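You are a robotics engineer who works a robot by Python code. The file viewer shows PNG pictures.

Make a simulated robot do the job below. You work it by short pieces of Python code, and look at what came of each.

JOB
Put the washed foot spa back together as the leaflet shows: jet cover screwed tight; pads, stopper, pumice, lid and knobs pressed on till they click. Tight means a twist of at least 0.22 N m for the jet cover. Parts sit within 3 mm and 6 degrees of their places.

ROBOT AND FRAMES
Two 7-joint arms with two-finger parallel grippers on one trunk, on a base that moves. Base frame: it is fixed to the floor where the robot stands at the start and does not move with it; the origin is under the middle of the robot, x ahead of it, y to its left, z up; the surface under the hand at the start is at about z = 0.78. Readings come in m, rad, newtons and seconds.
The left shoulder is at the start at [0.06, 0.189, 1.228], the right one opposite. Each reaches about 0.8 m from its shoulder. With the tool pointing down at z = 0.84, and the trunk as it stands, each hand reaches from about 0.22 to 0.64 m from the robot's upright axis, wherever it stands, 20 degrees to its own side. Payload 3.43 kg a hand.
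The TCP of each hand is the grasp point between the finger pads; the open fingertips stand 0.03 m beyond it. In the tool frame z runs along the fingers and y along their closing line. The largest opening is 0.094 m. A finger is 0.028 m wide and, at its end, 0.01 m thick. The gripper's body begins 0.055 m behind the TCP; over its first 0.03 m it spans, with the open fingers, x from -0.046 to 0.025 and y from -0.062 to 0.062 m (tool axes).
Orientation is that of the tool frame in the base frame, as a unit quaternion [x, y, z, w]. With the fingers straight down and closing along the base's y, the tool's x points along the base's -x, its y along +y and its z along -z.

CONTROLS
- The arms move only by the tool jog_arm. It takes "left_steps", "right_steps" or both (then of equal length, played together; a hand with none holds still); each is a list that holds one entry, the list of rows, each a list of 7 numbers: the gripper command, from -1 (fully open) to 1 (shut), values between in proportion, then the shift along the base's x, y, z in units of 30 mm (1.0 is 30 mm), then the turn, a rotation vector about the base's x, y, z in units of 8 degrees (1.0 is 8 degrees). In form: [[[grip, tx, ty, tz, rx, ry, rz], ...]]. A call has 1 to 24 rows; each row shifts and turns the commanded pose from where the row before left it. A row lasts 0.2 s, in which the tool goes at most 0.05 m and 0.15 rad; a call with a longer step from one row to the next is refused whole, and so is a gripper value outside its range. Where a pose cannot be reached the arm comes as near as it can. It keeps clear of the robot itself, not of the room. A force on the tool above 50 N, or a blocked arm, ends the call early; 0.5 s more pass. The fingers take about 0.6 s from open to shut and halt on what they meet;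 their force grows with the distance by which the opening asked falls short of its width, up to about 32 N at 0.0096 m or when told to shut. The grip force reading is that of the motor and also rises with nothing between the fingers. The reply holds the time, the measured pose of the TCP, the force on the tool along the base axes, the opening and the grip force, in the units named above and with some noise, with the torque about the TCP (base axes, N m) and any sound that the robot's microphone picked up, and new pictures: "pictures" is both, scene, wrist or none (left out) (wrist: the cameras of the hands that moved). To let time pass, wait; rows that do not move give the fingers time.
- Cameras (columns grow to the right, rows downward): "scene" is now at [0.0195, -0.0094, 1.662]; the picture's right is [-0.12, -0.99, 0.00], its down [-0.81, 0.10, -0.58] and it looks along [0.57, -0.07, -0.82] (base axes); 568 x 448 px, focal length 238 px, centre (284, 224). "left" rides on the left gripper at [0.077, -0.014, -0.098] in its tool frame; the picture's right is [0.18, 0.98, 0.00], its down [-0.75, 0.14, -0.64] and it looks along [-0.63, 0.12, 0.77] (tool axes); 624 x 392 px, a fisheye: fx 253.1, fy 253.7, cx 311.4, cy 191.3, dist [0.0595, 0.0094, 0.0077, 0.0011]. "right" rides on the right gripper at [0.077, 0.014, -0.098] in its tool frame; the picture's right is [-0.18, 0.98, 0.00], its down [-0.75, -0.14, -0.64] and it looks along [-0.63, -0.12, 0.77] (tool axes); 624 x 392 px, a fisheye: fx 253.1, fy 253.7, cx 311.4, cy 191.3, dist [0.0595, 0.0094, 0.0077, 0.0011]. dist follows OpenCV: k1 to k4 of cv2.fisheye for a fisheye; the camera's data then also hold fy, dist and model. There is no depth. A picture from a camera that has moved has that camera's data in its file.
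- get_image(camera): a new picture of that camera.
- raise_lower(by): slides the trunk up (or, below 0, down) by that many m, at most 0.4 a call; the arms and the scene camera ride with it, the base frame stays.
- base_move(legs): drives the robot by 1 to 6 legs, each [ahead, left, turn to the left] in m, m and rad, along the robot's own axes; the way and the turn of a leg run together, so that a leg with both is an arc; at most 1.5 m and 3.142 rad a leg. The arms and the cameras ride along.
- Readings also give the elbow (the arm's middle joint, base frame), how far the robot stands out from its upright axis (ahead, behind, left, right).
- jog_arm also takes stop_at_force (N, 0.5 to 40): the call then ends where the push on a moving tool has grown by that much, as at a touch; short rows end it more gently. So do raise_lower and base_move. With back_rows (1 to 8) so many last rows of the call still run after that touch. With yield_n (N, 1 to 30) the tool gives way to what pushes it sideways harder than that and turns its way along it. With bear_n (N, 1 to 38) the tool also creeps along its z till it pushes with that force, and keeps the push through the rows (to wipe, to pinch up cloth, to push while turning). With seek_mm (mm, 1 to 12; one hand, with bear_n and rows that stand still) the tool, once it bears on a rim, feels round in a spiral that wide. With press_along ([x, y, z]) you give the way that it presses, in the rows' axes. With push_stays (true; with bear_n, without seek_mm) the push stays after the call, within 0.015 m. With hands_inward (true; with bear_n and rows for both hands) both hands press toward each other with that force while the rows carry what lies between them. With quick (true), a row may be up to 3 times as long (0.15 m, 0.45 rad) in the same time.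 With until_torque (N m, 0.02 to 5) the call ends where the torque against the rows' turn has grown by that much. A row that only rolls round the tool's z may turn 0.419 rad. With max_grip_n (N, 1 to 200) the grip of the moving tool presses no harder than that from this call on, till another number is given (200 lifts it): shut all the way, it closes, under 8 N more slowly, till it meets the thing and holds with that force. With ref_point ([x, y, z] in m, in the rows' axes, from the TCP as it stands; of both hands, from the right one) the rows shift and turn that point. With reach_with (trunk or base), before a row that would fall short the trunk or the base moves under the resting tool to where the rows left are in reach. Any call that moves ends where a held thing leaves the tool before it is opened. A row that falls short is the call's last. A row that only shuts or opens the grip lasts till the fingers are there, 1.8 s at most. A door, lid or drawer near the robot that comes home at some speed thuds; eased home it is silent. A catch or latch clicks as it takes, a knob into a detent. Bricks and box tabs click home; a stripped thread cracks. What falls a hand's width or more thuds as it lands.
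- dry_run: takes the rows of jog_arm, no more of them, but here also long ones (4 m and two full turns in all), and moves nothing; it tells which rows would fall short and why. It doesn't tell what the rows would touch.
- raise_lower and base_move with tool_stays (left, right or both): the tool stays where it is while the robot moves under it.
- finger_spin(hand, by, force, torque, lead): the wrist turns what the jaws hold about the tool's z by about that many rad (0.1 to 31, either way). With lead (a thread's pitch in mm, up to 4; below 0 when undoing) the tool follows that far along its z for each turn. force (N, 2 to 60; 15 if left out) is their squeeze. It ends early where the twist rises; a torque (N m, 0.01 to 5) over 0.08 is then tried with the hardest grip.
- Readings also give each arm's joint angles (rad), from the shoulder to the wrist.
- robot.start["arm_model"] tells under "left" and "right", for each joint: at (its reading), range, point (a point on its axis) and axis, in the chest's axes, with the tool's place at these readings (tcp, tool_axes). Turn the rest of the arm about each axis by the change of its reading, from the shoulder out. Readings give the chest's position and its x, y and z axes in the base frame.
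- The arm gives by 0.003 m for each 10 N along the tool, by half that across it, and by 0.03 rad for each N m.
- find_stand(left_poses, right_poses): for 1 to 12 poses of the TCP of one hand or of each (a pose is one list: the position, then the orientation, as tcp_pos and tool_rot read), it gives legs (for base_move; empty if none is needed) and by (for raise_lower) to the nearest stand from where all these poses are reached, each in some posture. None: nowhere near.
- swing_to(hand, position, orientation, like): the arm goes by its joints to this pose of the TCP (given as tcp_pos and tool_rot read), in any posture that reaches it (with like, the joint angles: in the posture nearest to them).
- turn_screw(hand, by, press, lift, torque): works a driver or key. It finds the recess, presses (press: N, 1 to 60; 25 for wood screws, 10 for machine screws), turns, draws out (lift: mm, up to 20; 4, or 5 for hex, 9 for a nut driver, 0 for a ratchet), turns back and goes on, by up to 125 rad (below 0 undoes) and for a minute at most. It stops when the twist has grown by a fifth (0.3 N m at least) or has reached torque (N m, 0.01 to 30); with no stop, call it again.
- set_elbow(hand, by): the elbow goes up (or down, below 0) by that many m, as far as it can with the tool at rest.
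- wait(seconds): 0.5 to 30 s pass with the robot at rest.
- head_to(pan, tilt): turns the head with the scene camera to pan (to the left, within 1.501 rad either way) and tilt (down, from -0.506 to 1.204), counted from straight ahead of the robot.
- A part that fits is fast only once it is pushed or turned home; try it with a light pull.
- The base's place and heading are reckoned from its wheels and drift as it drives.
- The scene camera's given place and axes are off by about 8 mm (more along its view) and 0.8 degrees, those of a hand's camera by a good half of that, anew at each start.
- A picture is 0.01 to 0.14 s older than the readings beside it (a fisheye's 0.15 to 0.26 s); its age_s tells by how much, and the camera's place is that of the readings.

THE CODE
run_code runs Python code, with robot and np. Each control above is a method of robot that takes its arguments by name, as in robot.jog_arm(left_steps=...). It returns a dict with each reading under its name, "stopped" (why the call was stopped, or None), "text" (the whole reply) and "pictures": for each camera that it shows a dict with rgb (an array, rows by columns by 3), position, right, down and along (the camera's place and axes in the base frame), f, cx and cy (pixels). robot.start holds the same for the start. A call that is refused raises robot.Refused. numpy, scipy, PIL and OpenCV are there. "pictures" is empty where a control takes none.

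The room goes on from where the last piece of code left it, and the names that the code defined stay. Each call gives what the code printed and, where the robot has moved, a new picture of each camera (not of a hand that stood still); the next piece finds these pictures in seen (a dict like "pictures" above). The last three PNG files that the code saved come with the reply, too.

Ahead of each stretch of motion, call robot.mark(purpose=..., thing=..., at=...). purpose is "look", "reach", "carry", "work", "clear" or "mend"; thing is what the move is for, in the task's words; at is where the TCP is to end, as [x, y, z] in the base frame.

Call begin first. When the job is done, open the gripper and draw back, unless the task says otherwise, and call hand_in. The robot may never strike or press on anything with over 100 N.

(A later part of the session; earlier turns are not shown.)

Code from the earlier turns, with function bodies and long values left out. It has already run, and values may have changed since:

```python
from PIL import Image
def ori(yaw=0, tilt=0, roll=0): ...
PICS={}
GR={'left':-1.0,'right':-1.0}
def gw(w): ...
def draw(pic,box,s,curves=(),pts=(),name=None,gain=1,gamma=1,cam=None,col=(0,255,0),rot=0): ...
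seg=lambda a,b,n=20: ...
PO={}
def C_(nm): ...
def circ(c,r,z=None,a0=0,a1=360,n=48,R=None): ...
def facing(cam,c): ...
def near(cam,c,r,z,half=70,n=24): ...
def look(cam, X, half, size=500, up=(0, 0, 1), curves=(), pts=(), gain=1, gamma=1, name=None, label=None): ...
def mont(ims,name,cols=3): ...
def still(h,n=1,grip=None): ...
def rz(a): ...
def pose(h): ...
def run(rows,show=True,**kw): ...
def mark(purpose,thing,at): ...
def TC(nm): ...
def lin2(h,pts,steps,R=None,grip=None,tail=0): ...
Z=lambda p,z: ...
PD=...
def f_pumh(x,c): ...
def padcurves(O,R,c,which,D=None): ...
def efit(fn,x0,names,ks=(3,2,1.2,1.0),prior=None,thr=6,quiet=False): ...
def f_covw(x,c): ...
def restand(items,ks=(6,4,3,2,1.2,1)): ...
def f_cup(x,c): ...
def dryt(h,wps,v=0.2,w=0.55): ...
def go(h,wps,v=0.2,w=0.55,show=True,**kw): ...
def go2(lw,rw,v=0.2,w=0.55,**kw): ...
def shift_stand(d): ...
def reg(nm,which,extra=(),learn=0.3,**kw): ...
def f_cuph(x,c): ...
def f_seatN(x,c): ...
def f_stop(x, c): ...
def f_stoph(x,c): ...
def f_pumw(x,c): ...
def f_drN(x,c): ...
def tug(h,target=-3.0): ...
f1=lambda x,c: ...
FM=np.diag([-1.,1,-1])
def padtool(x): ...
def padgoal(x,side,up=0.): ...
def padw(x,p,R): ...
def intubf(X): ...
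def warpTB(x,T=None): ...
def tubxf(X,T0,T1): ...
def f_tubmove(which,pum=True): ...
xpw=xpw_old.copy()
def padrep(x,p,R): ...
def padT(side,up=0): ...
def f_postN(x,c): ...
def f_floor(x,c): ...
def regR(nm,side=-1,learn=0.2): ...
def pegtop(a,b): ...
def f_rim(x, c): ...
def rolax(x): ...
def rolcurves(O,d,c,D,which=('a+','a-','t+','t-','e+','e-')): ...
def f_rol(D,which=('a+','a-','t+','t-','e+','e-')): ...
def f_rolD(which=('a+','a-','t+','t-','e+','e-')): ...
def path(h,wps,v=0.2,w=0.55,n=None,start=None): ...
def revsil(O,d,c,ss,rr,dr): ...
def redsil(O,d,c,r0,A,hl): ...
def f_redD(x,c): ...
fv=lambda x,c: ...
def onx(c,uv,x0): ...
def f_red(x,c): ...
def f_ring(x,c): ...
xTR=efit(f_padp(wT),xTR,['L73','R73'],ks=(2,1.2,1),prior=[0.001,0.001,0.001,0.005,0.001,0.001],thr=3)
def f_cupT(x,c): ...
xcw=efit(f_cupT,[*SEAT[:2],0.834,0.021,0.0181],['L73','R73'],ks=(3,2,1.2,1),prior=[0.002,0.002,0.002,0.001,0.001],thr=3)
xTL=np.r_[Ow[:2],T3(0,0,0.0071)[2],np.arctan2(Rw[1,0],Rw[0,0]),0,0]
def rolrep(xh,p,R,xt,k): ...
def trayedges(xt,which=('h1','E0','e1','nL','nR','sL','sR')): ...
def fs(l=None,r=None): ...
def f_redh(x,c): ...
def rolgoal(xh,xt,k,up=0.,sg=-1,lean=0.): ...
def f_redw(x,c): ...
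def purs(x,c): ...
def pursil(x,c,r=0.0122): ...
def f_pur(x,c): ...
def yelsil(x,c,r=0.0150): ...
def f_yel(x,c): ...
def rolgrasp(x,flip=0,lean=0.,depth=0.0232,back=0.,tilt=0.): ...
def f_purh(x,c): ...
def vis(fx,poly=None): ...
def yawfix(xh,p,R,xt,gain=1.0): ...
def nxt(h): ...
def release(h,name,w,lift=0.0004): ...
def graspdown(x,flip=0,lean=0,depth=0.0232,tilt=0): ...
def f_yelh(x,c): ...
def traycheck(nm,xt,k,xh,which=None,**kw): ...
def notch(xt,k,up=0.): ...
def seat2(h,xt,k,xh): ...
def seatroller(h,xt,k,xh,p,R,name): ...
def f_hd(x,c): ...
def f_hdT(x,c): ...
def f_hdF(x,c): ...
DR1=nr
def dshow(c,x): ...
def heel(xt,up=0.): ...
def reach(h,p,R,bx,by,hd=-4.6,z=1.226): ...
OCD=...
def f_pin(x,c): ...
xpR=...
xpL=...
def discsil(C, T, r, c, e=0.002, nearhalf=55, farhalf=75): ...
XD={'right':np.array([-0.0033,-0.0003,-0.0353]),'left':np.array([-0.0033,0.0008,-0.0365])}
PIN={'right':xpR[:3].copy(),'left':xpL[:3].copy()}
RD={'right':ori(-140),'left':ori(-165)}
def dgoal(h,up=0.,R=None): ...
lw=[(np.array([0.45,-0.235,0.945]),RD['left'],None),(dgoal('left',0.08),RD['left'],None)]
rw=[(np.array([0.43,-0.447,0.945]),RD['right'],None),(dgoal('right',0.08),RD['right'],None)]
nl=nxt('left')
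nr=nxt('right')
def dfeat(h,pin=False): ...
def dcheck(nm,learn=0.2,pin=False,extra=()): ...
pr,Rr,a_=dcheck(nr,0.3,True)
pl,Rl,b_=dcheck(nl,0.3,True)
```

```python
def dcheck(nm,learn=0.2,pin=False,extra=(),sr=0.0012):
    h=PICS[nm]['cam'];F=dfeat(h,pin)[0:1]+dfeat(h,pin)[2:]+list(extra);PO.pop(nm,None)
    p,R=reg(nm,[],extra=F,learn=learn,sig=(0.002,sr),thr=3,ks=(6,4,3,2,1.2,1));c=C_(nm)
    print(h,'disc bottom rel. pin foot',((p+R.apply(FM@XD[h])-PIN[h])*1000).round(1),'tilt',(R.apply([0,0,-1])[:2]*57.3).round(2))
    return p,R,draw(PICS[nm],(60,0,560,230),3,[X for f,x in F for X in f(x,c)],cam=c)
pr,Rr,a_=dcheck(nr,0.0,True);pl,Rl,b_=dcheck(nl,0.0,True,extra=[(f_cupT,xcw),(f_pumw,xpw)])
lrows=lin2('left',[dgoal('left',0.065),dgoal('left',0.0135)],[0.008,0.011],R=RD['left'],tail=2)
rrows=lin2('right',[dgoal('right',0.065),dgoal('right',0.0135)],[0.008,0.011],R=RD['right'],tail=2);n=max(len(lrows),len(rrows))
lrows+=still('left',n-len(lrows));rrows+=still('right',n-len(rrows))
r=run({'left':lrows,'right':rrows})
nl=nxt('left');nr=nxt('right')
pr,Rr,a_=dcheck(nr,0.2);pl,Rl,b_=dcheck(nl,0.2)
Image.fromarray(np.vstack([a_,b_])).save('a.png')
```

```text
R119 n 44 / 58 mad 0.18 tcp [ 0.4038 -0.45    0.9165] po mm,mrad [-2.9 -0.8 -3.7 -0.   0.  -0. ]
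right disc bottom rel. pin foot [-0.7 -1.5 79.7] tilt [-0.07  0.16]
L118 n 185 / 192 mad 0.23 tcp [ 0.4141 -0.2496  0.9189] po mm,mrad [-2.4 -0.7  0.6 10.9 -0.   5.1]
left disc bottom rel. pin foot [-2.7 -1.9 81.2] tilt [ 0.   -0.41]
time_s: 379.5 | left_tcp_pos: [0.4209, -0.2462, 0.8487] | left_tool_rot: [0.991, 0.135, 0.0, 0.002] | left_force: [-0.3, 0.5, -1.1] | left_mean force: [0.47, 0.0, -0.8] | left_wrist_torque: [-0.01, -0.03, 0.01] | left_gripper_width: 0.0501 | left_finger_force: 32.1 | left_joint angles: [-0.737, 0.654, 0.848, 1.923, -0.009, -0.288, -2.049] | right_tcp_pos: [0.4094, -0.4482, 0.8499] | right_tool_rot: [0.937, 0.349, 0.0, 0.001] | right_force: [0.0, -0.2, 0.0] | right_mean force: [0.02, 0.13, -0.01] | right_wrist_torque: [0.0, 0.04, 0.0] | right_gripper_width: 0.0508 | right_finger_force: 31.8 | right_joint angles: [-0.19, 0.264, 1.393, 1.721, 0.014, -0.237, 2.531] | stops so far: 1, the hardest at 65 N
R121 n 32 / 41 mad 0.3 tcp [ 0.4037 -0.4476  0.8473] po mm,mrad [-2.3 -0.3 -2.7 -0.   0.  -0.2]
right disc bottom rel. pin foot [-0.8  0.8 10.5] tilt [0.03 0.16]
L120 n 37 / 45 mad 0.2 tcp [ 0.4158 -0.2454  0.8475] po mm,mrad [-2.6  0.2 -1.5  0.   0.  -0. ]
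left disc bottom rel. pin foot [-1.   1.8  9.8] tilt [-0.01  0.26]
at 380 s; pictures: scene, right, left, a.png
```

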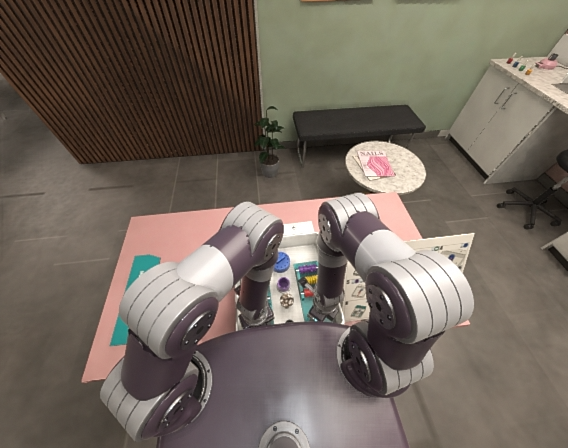

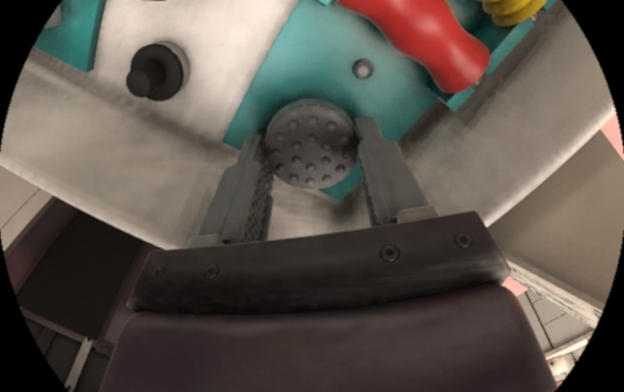

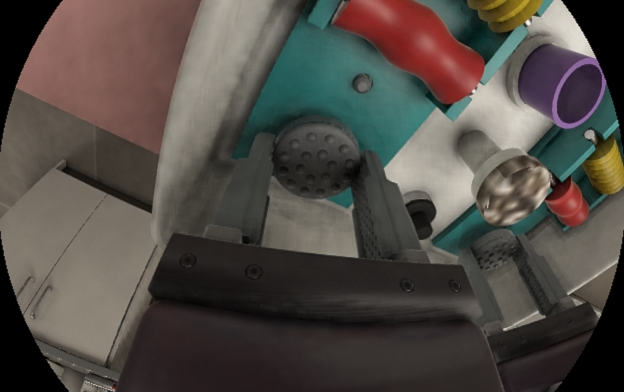

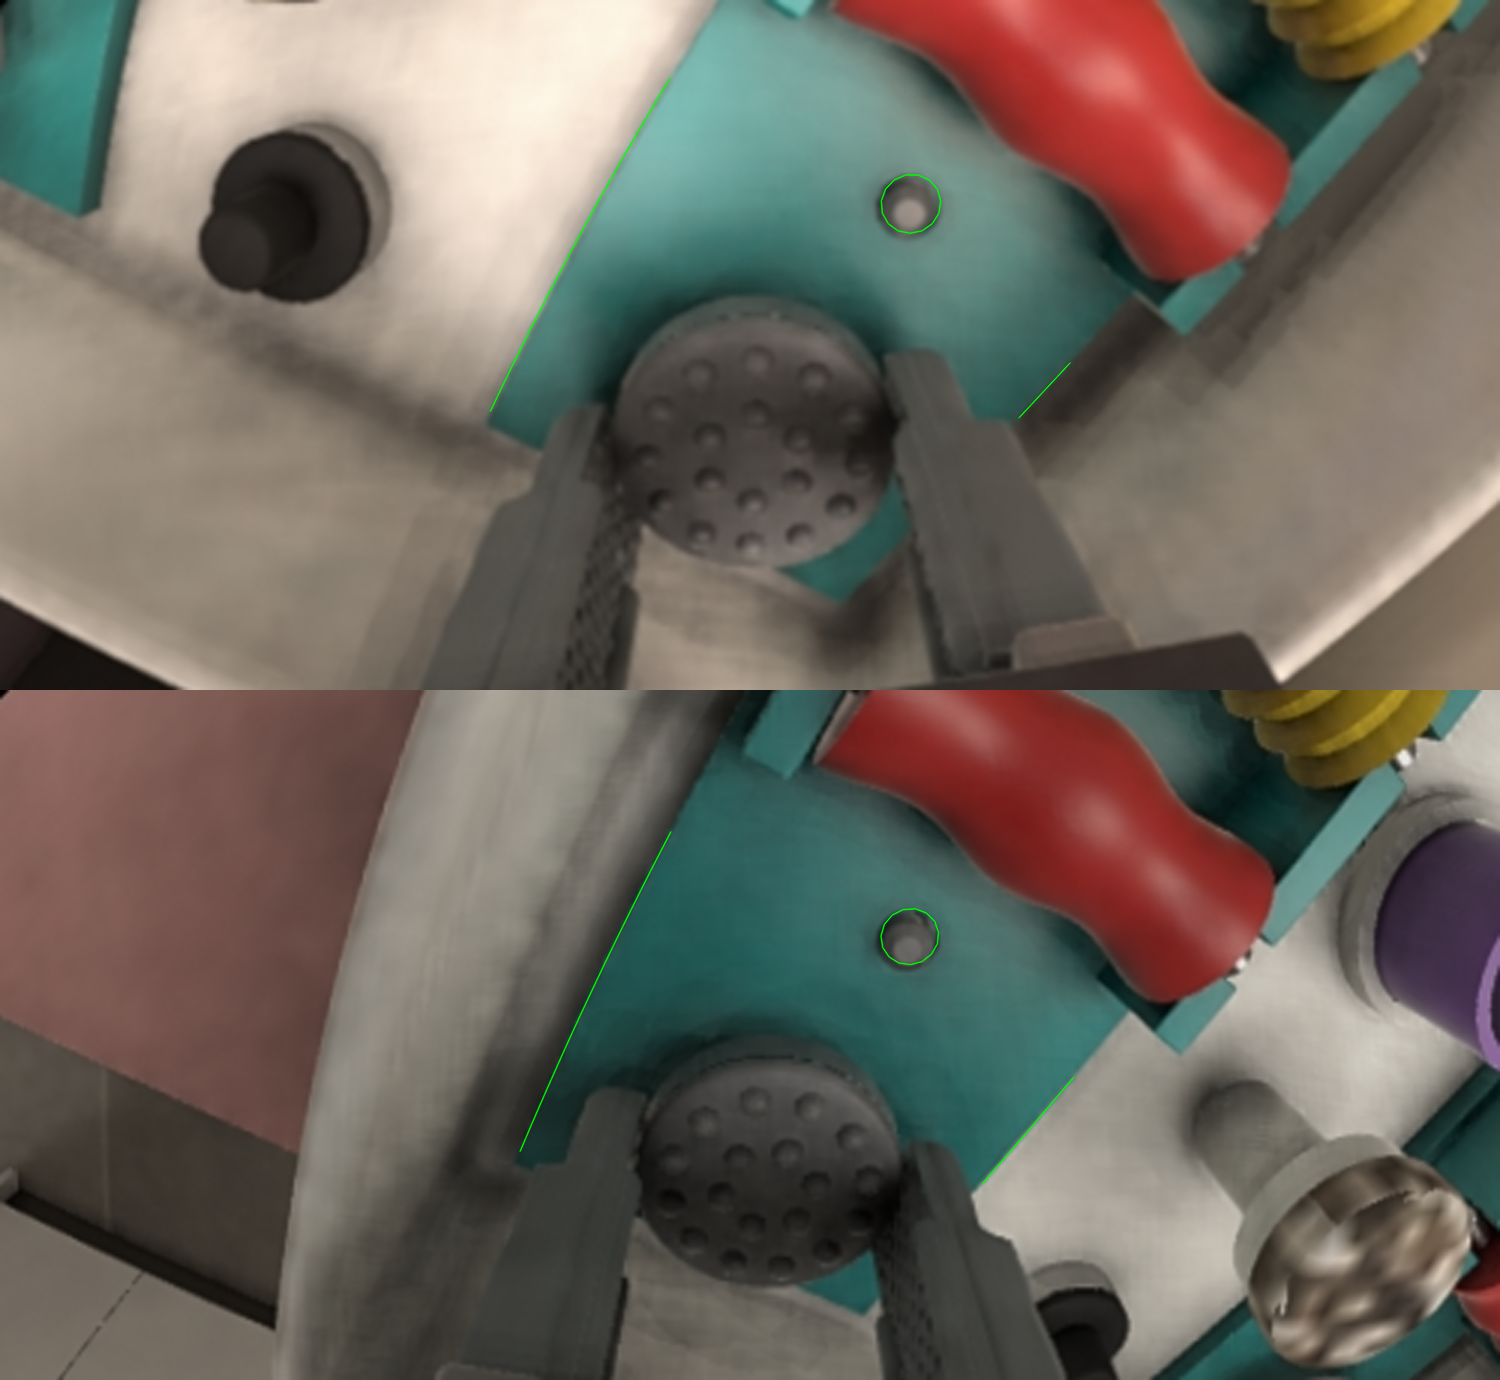

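```python
fh=lambda x,c:[circ(x,x[3],x[2],n=24)]
h2R=efit(fh,[*(xTR[:3]+rz(xTR[3])@[-0.152,0,0]),0.0056],['L93','L94','L95','L96'],ks=(3,2,1.2,1),prior=[0.002,0.002,0.0001,0.001],thr=3)
h2L=efit(fh,[*(xTL[:3]+rz(xTL[3])@[-0.152,0,0]),0.0056],['L109','L111','L112','L81','L82'],ks=(3,2,1.2,1),prior=[0.002,0.002,0.0001,0.001],thr=3)
print((h2R[:3]-xTR[:3])@rz(xTR[3])*1000,(h2L[:3]-xTL[:3])@rz(xTL[3])*1000)
def cornerf(xt,segs): return (lambda x,c:[seg(x[:3]+rz(x[3])@[*a,0],x[:3]+rz(x[3])@[*b,0],n) for a,b,n in segs],xt)
u1,hw=PD['u1'],PD['hw']
CR=cornerf(xTR,[((u1,0.045),(u1,0.037),5),((u1,-0.045),(u1,-0.032),6),((u1+0.002,-hw),(u1+0.014,-hw),6)])
CL=cornerf(xTL,[((u1,-0.045),(u1,-0.032),6)])
pr,Rr,a_=dcheck(nr,0.0,extra=[CR],sr=0.002);pl,Rl,b_=dcheck(nl,0.0,extra=[CL,(f_cupT,xcw),(f_pumw,xpw)],sr=0.002)
Image.fromarray(np.vstack([a_,b_])).save('a.png')
```

```text
fit [ 0.4544 -0.45    0.8014  0.0061] n 82 of 96 mad px 0.19
fit [ 0.4682 -0.2509  0.8014  0.0061] n 108 of 120 mad px 0.21
[-152.6808    0.2211    0.0025] [-152.3005   -0.0189    0.0178]
R121 n 47 / 58 mad 0.1 tcp [ 0.4032 -0.4475  0.8473] po mm,mrad [-1.7 -0.5 -2.8  0.1  0.1 -4.3]
right disc bottom rel. pin foot [-1.4  0.9 10.5] tilt [0.03 0.16]
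L120 n 112 / 165 mad 0.22 tcp [ 0.4166 -0.2464  0.8509] po mm,mrad [-1.8 -1.2  2.4 15.2 -0.2 15.1]
left disc bottom rel. pin foot [-0.2  1.4 13.2] tilt [-0.03 -0.61]
at 380 s; pictures: a.png
```

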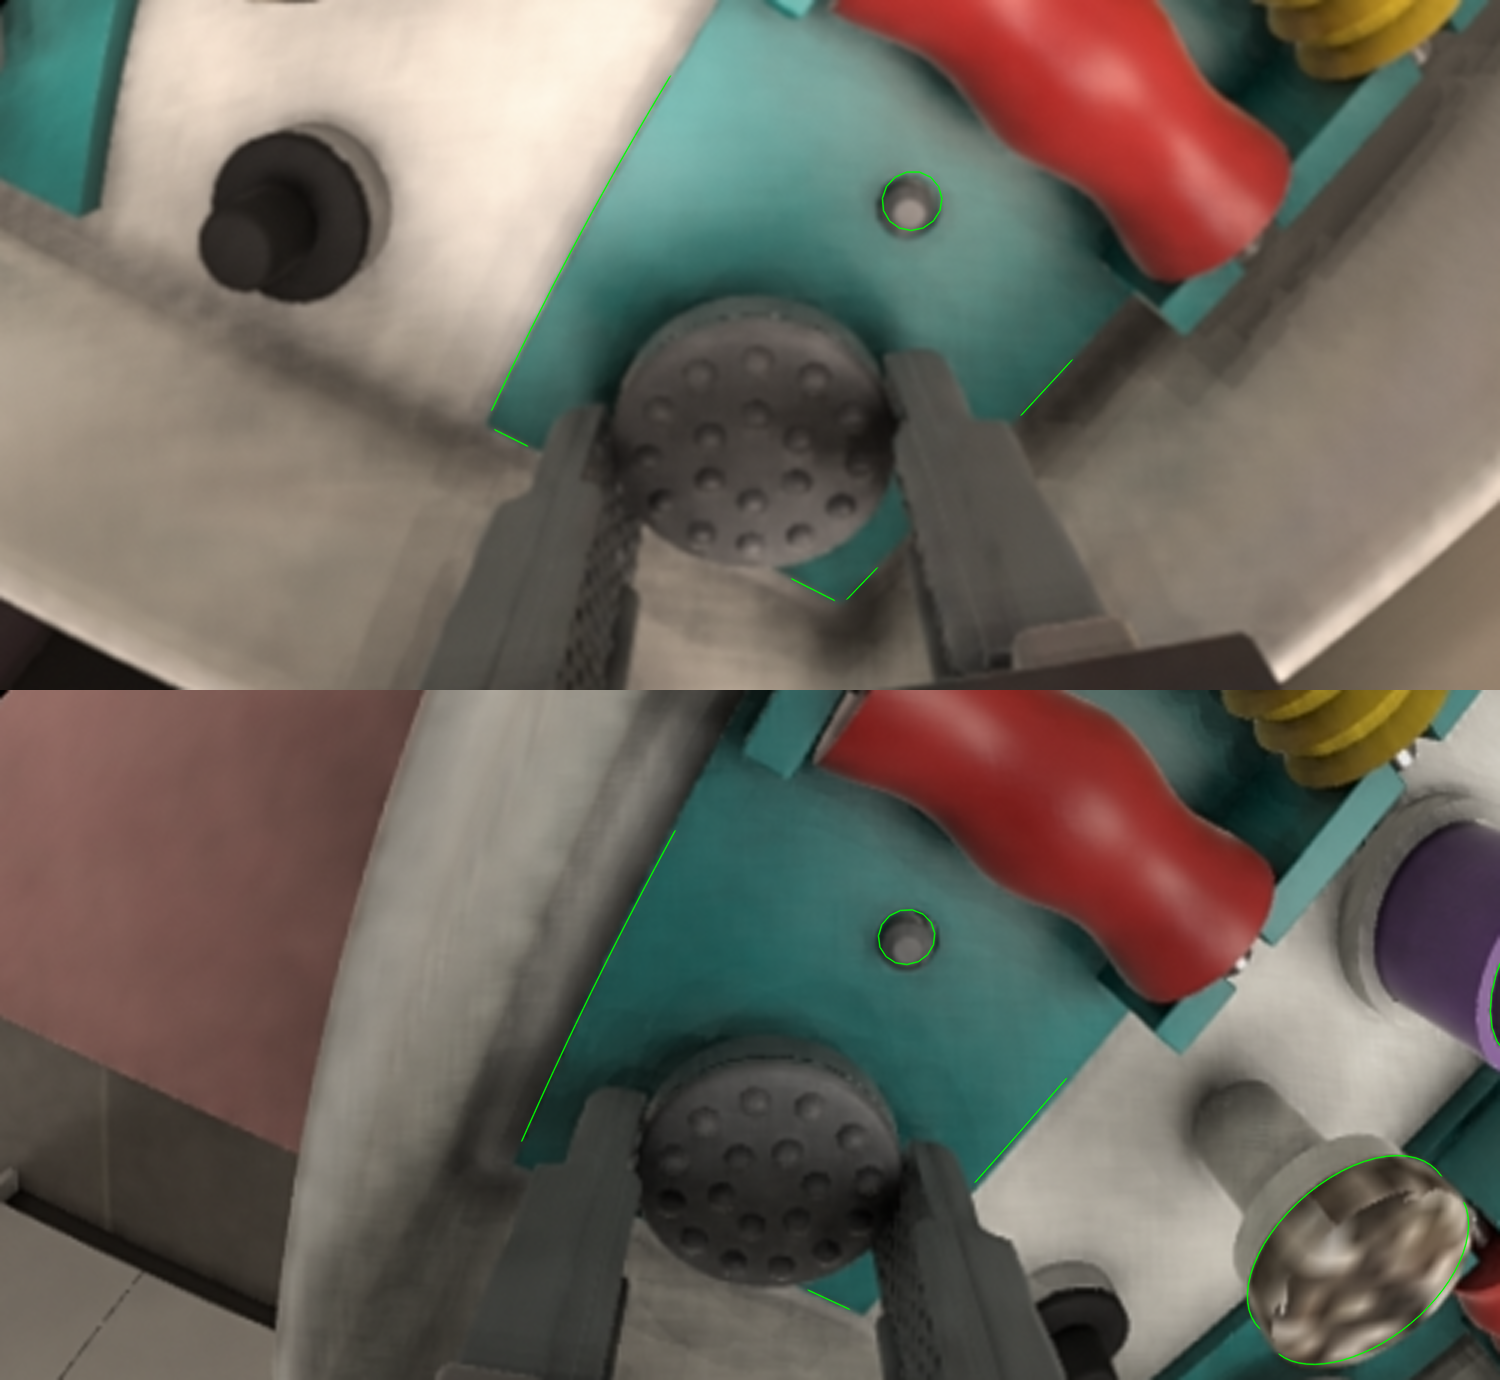

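```python
PD['h2']=-0.1525;PD['hr']=0.0061
pr,Rr,a_=dcheck(nr,0.0,extra=[CR],sr=0.002);pl,Rl,b_=dcheck(nl,0.0,extra=[CL],sr=0.002)
g=dgoal('right',0,Rr);mark('work','right pad',g)
r=run({'right':lin2('right',[Z(g,pr[2]),g+[0,0,0.002]],[0.001,0.0012],tail=1)},stop_at_force=5)
nr=nxt('right');pr,Rr,a_=dcheck(nr,0.0,extra=[CR],sr=0.002)
```

```text
R121 n 54 / 58 mad 0.31 tcp [ 0.4039 -0.4476  0.8477] po mm,mrad [-1.1 -0.3 -2.4  0.1  0.3 -0.2]
right disc bottom rel. pin foot [-0.7  0.9 10.9] tilt [0.04 0.16]
L120 n 46 / 51 mad 0.23 tcp [ 0.416  -0.2453  0.8477] po mm,mrad [-1.8  0.2 -1.4 -0.   0.4 -0.1]
left disc bottom rel. pin foot [-0.8  1.9 10. ] tilt [0.01 0.26]
time_s: 381.9 | right_tcp_pos: [0.4107, -0.4486, 0.8456] | right_tool_rot: [0.937, 0.349, 0.0, 0.001] | right_force: [-0.9, 1.2, 0.5] | right_wrist_torque: [-0.02, -0.01, -0.01] | right_gripper_width: 0.0508 | right_finger_force: 32.5 | right_joint angles: [-0.188, 0.283, 1.4, 1.702, 0.014, -0.243, 2.527] | stops so far: 1, the hardest at 65 N | stopped in row 10 (right hand): the force on the tool changed by as much as was asked; the commanded pose now lies on the row's line, as far along as the tool got
STOPPED stopped in row 10 (right hand): the force on the tool changed by as much as was asked; the commanded pose now lies on the row's line, as far along as the tool got
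R122 n 53 / 58 mad 0.33 tcp [ 0.4038 -0.4481  0.8435] po mm,mrad [-2.2  0.2 -2.6  0.   0.3 -0.2]
right disc bottom rel. pin foot [-0.8  0.4  6.7] tilt [0.02 0.13]
at 382 s; pictures: scene, right
```

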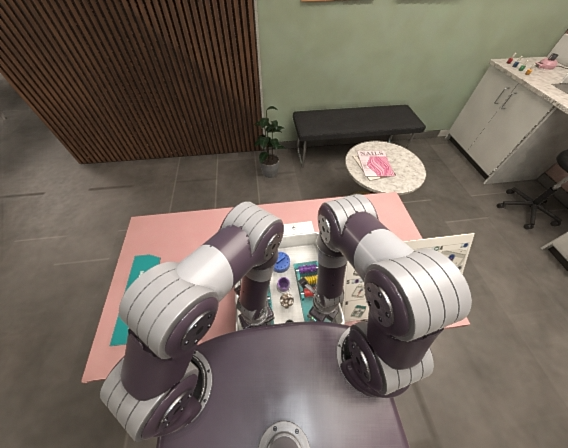

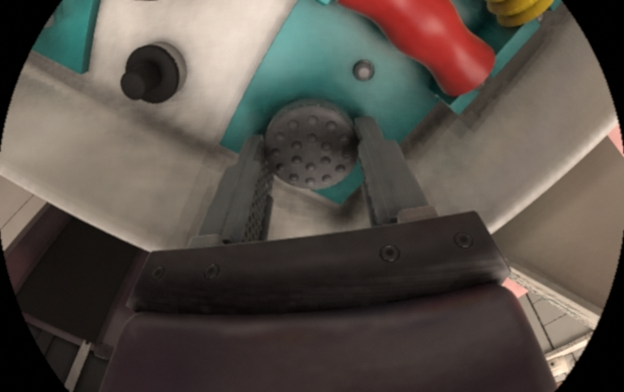

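```python
import inspect
print(pose('right'), pose('left'))
print(XD, PIN, GR)
```

```text
(array([ 0.4038, -0.4481,  0.8435]), Rotation.from_matrix(array([[ 0.7636,  0.6457, -0.0004],
                            [ 0.6457, -0.7635, -0.0022],
                            [-0.0018,  0.0014, -1.    ]]))) (array([ 0.416 , -0.2453,  0.8477]), Rotation.from_matrix(array([[ 0.9664,  0.2572, -0.0003],
                            [ 0.2572, -0.9663, -0.0045],
                            [-0.0014,  0.0043, -1.    ]])))
{'right': array([-0.0033, -0.0003, -0.0353]), 'left': array([-0.0033,  0.0008, -0.0365])} {'right': array([ 0.4069, -0.4462,  0.8015]), 'left': array([ 0.4202, -0.2473,  0.8012])} {'left': 1.0, 'right': 1.0}
at 382 s; pictures: none, as the robot has not moved
```

```python
h='right';p,R=pose(h);g=dgoal(h,0.)
print(p,g)
mark('work','pad (grey disc) on right heel pin',g)
r=run({h:lin2(h,[[g[0],g[1],p[2]],[g[0],g[1],g[2]-0.004]],[0.002,0.0015],tail=2)},stop_at_force=18)
print(r['text'])
```

```text
[ 0.4038 -0.4481  0.8435] [ 0.4046 -0.4485  0.8368]
time_s: 384.3 | right_tcp_pos: [0.4108, -0.4479, 0.8384] | right_tool_rot: [0.937, 0.35, 0.0, -0.001] | right_force: [-1.5, 1.7, 9.6] | right_mean force: [-0.97, 0.54, 9.8] | right_wrist_torque: [0.05, 0.07, -0.02] | right_gripper_width: 0.0508 | right_finger_force: 32.0 | right_joint angles: [-0.178, 0.319, 1.405, 1.665, 0.002, -0.246, 2.527] | heard: snap | stops so far: 1, the hardest at 65 N
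time_s: 384.3
left_tcp_pos: [0.4205, -0.2458, 0.8488]
left_tool_rot: [0.991, 0.135, 0.0, 0.002]
left_force: [0.6, 0.6, 0.2]
left_mean force: [0.2, -0.03, 0.06]
left_wrist_torque: [0.01, 0.02, 0.01]
left_gripper_width: 0.0501
left_finger_force: 32.2
left_joint angles: [-0.737, 0.654, 0.848, 1.923, -0.009, -0.288, -2.049]
left_elbow: [0.4484, -0.2785, 1.3239]
right_tcp_pos: [0.4108, -0.4479, 0.8384]
right_tool_rot: [0.937, 0.35, 0.0, -0.001]
right_force: [-1.5, 1.7, 9.6]
right_mean force: [-0.97, 0.54, 9.8]
right_wrist_torque: [0.05, 0.07, -0.02]
right_gripper_width: 0.0508
right_finger_force: 32.0
right_joint angles: [-0.178, 0.319, 1.405, 1.665, 0.002, -0.246, 2.527]
right_elbow: [0.4448, -0.4461, 1.3142]
right joints allow a turn about the tool's z of: [0.524, -5.585]
trunk travel left (down, up): [-0.794, 0.196]
robot x, y, heading: [0.1948, -0.2726, -0.072]
stands out: [0.323, 0.263, 0.281, 0.267]
chest position: [0.1987, -0.2732, 1.2207]
chest axes: [[0.9971, -0.0755, -0.0004], [0.0755, 0.9971, 0.0002], [0.0004, -0.0002, 1.0]]
head pan, tilt: [-0.12, 0.953]
heard: snap
stops so far: 1, the hardest at 65 N
at 384 s; pictures: scene, right
```

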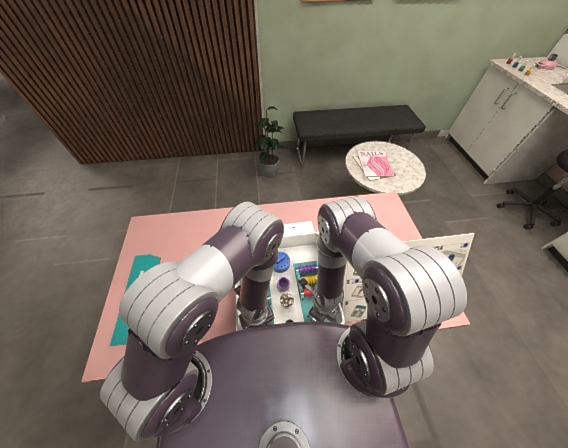

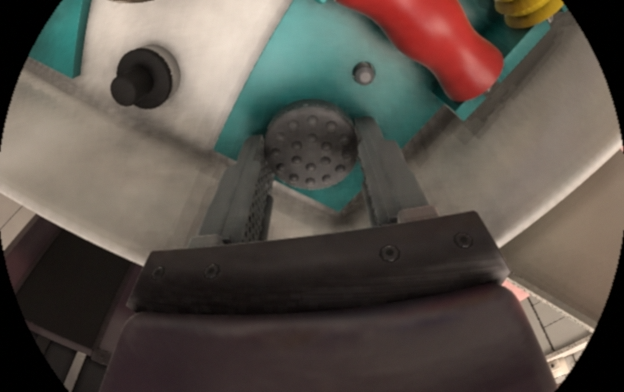

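```python
r=tug('right',-1.5)
nm=nxt('left');p,R,im=dcheck(nm,0.0,extra=[CL],sr=0.002);print(nm,p)
Image.fromarray(im).save('a.png') if isinstance(im,np.ndarray) else im.save('a.png')
```

```text
time_s: 385.6 | right_tcp_pos: [0.4109, -0.4483, 0.8384] | right_tool_rot: [0.937, 0.351, 0.0, -0.001] | right_force: [-1.6, 0.6, -1.2] | right_mean force: [-1.4, 0.7, -1.22] | right_wrist_torque: [0.07, 0.11, 0.07] | right_gripper_width: 0.0508 | right_finger_force: 32.3 | right_joint angles: [-0.178, 0.319, 1.405, 1.667, 0.003, -0.246, 2.525] | stops so far: 1, the hardest at 65 N
L123 n 46 / 51 mad 0.2 tcp [ 0.4158 -0.245   0.8483] po mm,mrad [-1.9  0.5 -1.1 -0.   0.3  0.1]
left disc bottom rel. pin foot [-1.   2.3 10.6] tilt [0.01 0.25]
L123 [ 0.4158 -0.245   0.8483]
at 386 s; pictures: scene, a.png
```

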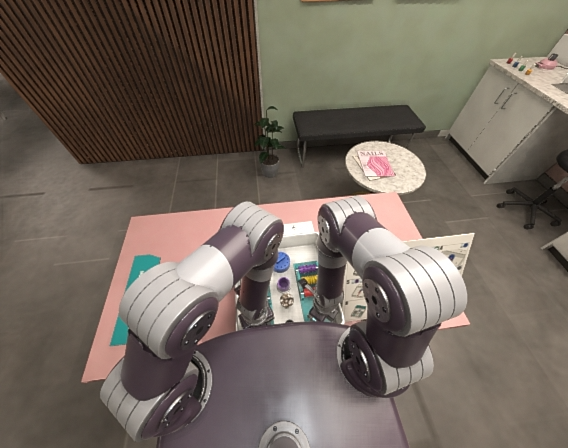

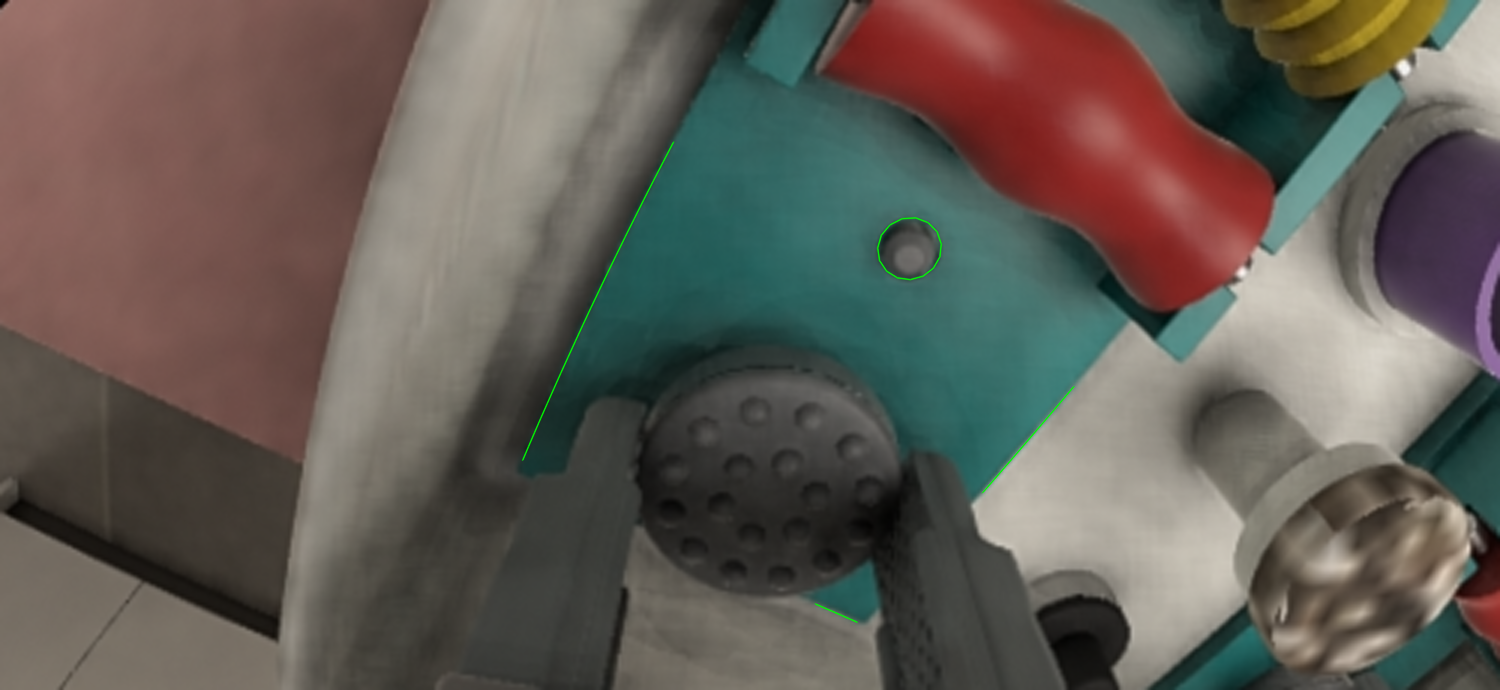

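```python
h='left';p,R=pose(h);g=dgoal(h,0.)
g=g+np.array([0,0.0001,0]);print(p,g)
mark('work','pad (grey disc) on left heel pin',g)
r=run({h:lin2(h,[[g[0],g[1],p[2]-0.0015],[g[0],g[1],p[2]-0.0022],[g[0],g[1],g[2]-0.003]],[0.002,0.001,0.0015],tail=2)},stop_at_force=18)
```

```text
[ 0.4158 -0.245   0.8483] [ 0.4168 -0.2473  0.8377]
time_s: 388.4 | left_tcp_pos: [0.4206, -0.2492, 0.8378] | left_tool_rot: [0.991, 0.135, 0.001, 0.002] | left_force: [1.6, 1.7, 8.6] | left_mean force: [1.75, 1.62, 8.74] | left_wrist_torque: [0.04, -0.02, -0.02] | left_gripper_width: 0.0501 | left_finger_force: 32.1 | left_joint angles: [-0.744, 0.693, 0.852, 1.885, -0.003, -0.291, -2.047] | heard: snap | stops so far: 1, the hardest at 65 N
at 388 s; pictures: scene, left
```

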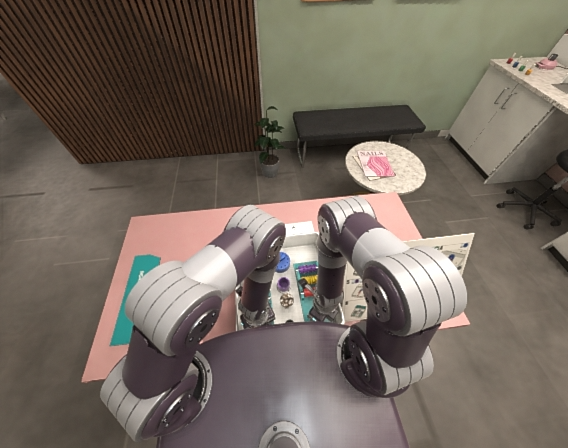

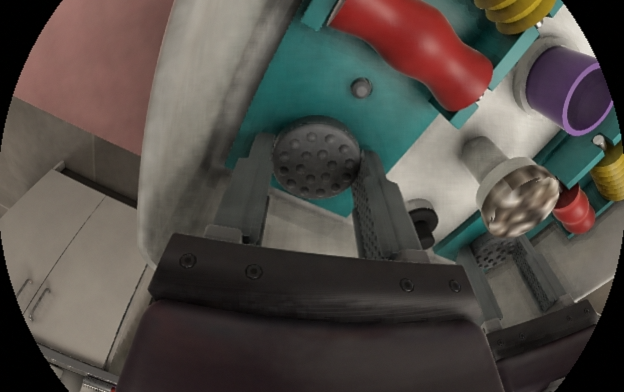

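```python
r=tug('left',-1.5)
mark('clear','pads (grey discs)',Z(pose('left')[0],0.95))
r=run({'left':still('left',3,gw(0.059)),'right':still('right',3,gw(0.059))},pictures='wrist')
print(pose('left')[0],pose('right')[0])
```

```text
time_s: 389.7 | left_tcp_pos: [0.4201, -0.2483, 0.8404] | left_tool_rot: [0.991, 0.135, 0.0, 0.002] | left_force: [0.8, 0.8, -3.0] | left_mean force: [0.52, -0.31, -1.48] | left_wrist_torque: [0.01, 0.05, -0.01] | left_gripper_width: 0.0501 | left_finger_force: 32.0 | left_joint angles: [-0.744, 0.691, 0.853, 1.888, -0.009, -0.293, -2.044] | stops so far: 1, the hardest at 65 N
time_s: 391.1 | left_tcp_pos: [0.4199, -0.2486, 0.8408] | left_tool_rot: [0.991, 0.135, 0.0, 0.001] | left_force: [-0.2, 0.1, -0.2] | left_mean force: [0.13, 0.06, -0.36] | left_wrist_torque: [0.01, 0.03, -0.01] | left_gripper_width: 0.0591 | left_finger_force: 0.1 | left_joint angles: [-0.745, 0.689, 0.852, 1.89, -0.009, -0.291, -2.04] | right_tcp_pos: [0.4117, -0.4499, 0.8394] | right_tool_rot: [0.937, 0.351, -0.001, -0.001] | right_force: [-0.2, -0.3, -0.1] | right_mean force: [-0.58, 0.15, -0.46] | right_wrist_torque: [0.02, 0.02, -0.01] | right_gripper_width: 0.0588 | right_finger_force: 0.1 | right_joint angles: [-0.18, 0.316, 1.403, 1.669, 0.002, -0.244, 2.529] | stops so far: 1, the hardest at 65 N
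[ 0.4174 -0.2485  0.8401] [ 0.4065 -0.4489  0.84  ]
at 391 s; pictures: scene, right, left
```

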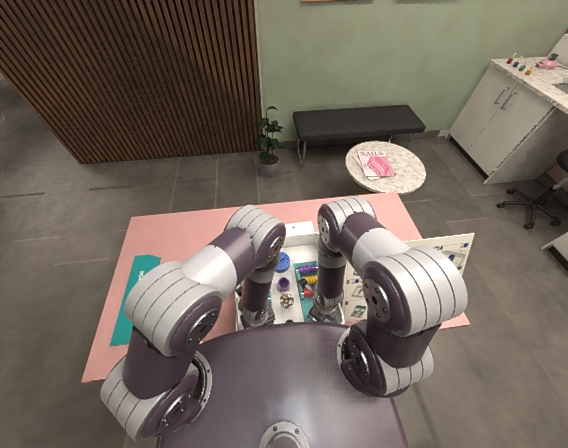

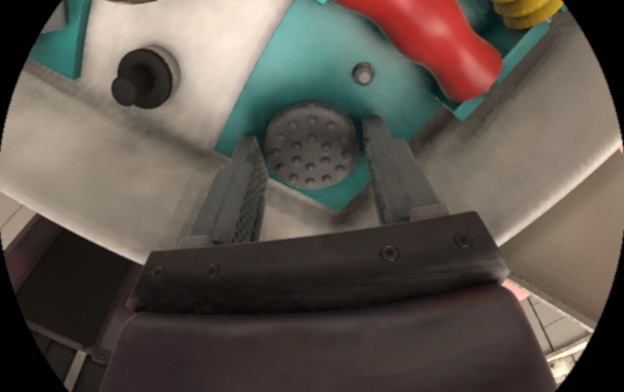

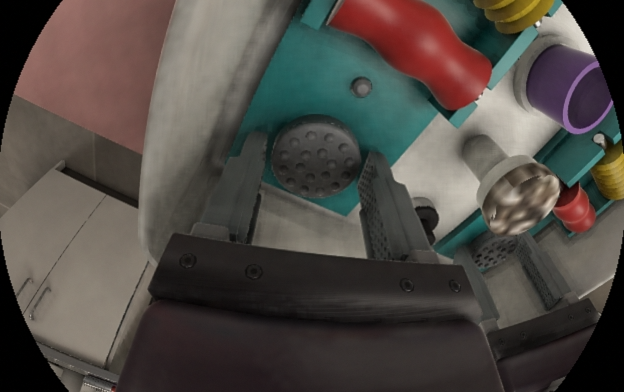

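```python
import types
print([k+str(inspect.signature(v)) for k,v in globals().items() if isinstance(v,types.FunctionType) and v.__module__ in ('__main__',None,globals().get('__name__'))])
print(list(PICS.keys()))
print(robot.start['arm_model']['right'])
```

```text
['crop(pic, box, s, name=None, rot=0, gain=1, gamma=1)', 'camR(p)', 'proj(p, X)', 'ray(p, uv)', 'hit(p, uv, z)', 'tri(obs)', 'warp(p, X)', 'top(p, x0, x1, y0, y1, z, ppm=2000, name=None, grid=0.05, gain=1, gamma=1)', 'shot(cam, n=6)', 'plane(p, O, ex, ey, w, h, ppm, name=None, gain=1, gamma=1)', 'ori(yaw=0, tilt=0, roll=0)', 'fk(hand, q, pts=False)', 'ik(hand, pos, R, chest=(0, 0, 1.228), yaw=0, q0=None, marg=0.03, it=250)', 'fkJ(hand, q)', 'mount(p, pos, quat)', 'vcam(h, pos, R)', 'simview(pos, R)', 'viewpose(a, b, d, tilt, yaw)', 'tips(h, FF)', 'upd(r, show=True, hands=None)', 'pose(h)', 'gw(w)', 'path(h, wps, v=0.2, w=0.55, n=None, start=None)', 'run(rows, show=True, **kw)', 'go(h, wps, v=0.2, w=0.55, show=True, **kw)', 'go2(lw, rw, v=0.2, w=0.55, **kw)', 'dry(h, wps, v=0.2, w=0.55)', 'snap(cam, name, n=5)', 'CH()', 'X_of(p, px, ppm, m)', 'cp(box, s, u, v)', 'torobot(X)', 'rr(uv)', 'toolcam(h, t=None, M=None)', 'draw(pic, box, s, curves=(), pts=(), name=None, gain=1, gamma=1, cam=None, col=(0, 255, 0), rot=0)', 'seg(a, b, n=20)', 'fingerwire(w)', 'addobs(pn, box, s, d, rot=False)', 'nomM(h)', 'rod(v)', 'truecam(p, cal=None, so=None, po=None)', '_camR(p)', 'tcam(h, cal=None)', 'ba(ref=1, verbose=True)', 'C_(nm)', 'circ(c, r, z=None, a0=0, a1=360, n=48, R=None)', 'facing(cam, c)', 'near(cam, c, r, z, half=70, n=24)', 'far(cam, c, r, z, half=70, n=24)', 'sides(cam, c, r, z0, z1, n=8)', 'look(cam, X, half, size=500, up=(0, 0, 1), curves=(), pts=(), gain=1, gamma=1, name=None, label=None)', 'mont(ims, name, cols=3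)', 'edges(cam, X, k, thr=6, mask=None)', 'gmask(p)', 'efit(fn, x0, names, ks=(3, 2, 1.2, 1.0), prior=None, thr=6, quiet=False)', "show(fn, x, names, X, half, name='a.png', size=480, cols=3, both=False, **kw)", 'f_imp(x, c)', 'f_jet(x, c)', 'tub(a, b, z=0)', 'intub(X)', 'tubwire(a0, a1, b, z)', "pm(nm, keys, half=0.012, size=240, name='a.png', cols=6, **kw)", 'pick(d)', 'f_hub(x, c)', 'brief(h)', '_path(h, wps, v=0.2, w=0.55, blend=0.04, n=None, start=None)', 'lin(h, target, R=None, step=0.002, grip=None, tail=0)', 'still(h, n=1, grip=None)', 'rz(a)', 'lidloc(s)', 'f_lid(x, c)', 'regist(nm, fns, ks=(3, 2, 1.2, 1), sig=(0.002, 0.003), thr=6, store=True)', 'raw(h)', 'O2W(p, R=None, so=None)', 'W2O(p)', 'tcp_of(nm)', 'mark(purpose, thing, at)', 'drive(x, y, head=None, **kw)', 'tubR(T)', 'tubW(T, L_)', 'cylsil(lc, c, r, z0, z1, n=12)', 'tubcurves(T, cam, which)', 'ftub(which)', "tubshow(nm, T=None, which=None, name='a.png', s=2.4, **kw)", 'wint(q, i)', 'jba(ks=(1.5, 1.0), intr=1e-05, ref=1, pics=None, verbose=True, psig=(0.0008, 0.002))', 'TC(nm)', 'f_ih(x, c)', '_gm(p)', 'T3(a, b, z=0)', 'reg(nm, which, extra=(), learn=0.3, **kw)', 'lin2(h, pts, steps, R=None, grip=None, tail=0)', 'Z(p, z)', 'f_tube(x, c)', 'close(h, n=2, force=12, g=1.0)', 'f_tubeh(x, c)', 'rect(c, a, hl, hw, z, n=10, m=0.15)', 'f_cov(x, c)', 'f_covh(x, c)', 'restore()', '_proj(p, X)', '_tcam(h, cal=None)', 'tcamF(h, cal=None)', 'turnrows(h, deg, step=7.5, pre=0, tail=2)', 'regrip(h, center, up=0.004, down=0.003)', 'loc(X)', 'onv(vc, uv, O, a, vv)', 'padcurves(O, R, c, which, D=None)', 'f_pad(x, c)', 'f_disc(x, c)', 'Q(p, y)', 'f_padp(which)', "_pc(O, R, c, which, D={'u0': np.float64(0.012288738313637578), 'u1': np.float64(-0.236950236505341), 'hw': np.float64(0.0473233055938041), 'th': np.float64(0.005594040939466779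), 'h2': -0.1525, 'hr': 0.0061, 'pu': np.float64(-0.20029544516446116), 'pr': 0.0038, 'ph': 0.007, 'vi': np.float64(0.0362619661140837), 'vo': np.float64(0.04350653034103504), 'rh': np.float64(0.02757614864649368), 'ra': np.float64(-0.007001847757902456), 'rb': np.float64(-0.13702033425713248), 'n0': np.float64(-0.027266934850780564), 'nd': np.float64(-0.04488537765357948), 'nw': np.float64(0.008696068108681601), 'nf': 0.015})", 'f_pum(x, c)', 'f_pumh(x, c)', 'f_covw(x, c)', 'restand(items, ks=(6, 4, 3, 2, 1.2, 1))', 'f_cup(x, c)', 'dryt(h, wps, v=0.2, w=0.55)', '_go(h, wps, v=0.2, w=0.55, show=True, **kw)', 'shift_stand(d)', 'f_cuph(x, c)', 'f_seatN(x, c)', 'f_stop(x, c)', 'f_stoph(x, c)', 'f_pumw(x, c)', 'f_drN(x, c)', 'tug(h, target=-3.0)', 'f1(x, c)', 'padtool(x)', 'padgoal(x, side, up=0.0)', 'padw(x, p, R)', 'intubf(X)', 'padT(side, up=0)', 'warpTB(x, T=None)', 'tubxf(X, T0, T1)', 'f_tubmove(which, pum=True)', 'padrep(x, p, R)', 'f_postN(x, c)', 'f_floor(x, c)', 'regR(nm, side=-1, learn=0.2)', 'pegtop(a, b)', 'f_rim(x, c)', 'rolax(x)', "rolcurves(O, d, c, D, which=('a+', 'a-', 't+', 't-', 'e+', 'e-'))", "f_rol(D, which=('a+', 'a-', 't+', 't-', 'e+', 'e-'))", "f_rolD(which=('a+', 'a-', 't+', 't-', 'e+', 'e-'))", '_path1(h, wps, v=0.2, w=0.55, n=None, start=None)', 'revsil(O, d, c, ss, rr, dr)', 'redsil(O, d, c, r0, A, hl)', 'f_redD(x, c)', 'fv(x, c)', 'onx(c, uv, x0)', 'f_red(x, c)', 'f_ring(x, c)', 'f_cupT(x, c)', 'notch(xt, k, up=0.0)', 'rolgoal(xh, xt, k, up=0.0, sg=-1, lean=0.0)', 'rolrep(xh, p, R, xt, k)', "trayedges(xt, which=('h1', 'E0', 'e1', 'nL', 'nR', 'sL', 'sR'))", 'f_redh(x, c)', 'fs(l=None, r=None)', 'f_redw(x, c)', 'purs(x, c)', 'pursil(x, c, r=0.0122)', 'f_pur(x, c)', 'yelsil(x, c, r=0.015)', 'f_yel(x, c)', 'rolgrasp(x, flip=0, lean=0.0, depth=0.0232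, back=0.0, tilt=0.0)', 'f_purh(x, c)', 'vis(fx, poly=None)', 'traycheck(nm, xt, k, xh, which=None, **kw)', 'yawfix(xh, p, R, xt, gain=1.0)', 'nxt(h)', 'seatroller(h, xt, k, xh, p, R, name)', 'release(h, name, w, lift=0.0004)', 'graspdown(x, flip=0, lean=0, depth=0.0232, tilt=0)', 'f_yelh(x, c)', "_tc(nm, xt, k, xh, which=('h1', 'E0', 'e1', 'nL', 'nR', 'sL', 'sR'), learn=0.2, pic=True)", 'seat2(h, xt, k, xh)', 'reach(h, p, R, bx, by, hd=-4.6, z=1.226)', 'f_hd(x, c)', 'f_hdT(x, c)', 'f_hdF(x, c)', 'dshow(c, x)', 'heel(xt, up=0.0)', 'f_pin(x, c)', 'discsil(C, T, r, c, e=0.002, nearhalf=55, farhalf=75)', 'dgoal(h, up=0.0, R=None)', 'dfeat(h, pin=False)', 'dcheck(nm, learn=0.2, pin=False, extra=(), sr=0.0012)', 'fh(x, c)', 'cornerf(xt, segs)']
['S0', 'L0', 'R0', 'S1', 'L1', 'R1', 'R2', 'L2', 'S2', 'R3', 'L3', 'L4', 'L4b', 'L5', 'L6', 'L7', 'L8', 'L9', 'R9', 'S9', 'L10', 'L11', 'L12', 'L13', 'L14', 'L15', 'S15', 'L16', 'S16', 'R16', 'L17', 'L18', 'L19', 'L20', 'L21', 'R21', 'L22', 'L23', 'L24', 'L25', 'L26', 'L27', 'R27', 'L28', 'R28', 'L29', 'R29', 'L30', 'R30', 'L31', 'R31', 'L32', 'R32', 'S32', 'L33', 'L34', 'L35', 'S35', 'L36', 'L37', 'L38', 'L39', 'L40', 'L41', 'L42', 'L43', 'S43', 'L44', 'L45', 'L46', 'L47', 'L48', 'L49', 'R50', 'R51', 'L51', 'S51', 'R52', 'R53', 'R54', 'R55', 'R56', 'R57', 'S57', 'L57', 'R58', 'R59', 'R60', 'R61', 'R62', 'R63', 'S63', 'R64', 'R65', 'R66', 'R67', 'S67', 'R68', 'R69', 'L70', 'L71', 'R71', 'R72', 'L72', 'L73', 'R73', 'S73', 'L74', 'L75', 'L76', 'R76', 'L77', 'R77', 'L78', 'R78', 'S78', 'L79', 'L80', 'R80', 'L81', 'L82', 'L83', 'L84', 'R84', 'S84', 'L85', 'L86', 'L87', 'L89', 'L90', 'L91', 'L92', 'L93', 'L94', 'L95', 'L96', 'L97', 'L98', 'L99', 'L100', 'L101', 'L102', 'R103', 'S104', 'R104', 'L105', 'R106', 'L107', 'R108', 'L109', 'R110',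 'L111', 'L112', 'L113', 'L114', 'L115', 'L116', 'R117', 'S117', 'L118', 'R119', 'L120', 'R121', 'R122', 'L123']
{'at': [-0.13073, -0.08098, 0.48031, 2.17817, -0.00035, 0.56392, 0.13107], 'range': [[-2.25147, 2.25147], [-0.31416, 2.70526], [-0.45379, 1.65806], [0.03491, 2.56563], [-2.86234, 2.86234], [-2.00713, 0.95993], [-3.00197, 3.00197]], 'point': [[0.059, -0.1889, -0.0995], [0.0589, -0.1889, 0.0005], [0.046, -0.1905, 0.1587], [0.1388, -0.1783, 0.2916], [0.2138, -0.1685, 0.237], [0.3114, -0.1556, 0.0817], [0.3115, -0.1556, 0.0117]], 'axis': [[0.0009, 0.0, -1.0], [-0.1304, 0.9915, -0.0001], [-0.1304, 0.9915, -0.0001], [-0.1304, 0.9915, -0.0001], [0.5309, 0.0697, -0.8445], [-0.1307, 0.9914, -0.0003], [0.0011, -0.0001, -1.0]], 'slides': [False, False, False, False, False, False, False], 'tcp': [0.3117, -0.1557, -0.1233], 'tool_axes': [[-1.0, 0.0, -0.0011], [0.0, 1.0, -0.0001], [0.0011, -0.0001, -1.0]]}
at 391 s; pictures: none, as the robot has not moved
```

```python
capW=np.array([0.540,0.081,0.79])
ims=[look(C_(n),capW,0.045,size=400,label=n) for n in ['L76','L77','L78','L79','L85','L97']]
mont(ims,'a.png',3)
bk=np.array([0.625,-0.573,0.785])
ims=[look(C_(n),bk,0.09,size=500,label=n) for n in ['R71','R72','R73']]
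mont(ims,'b.png',3)
```

```text
at 391 s; pictures: a.png, b.png
```

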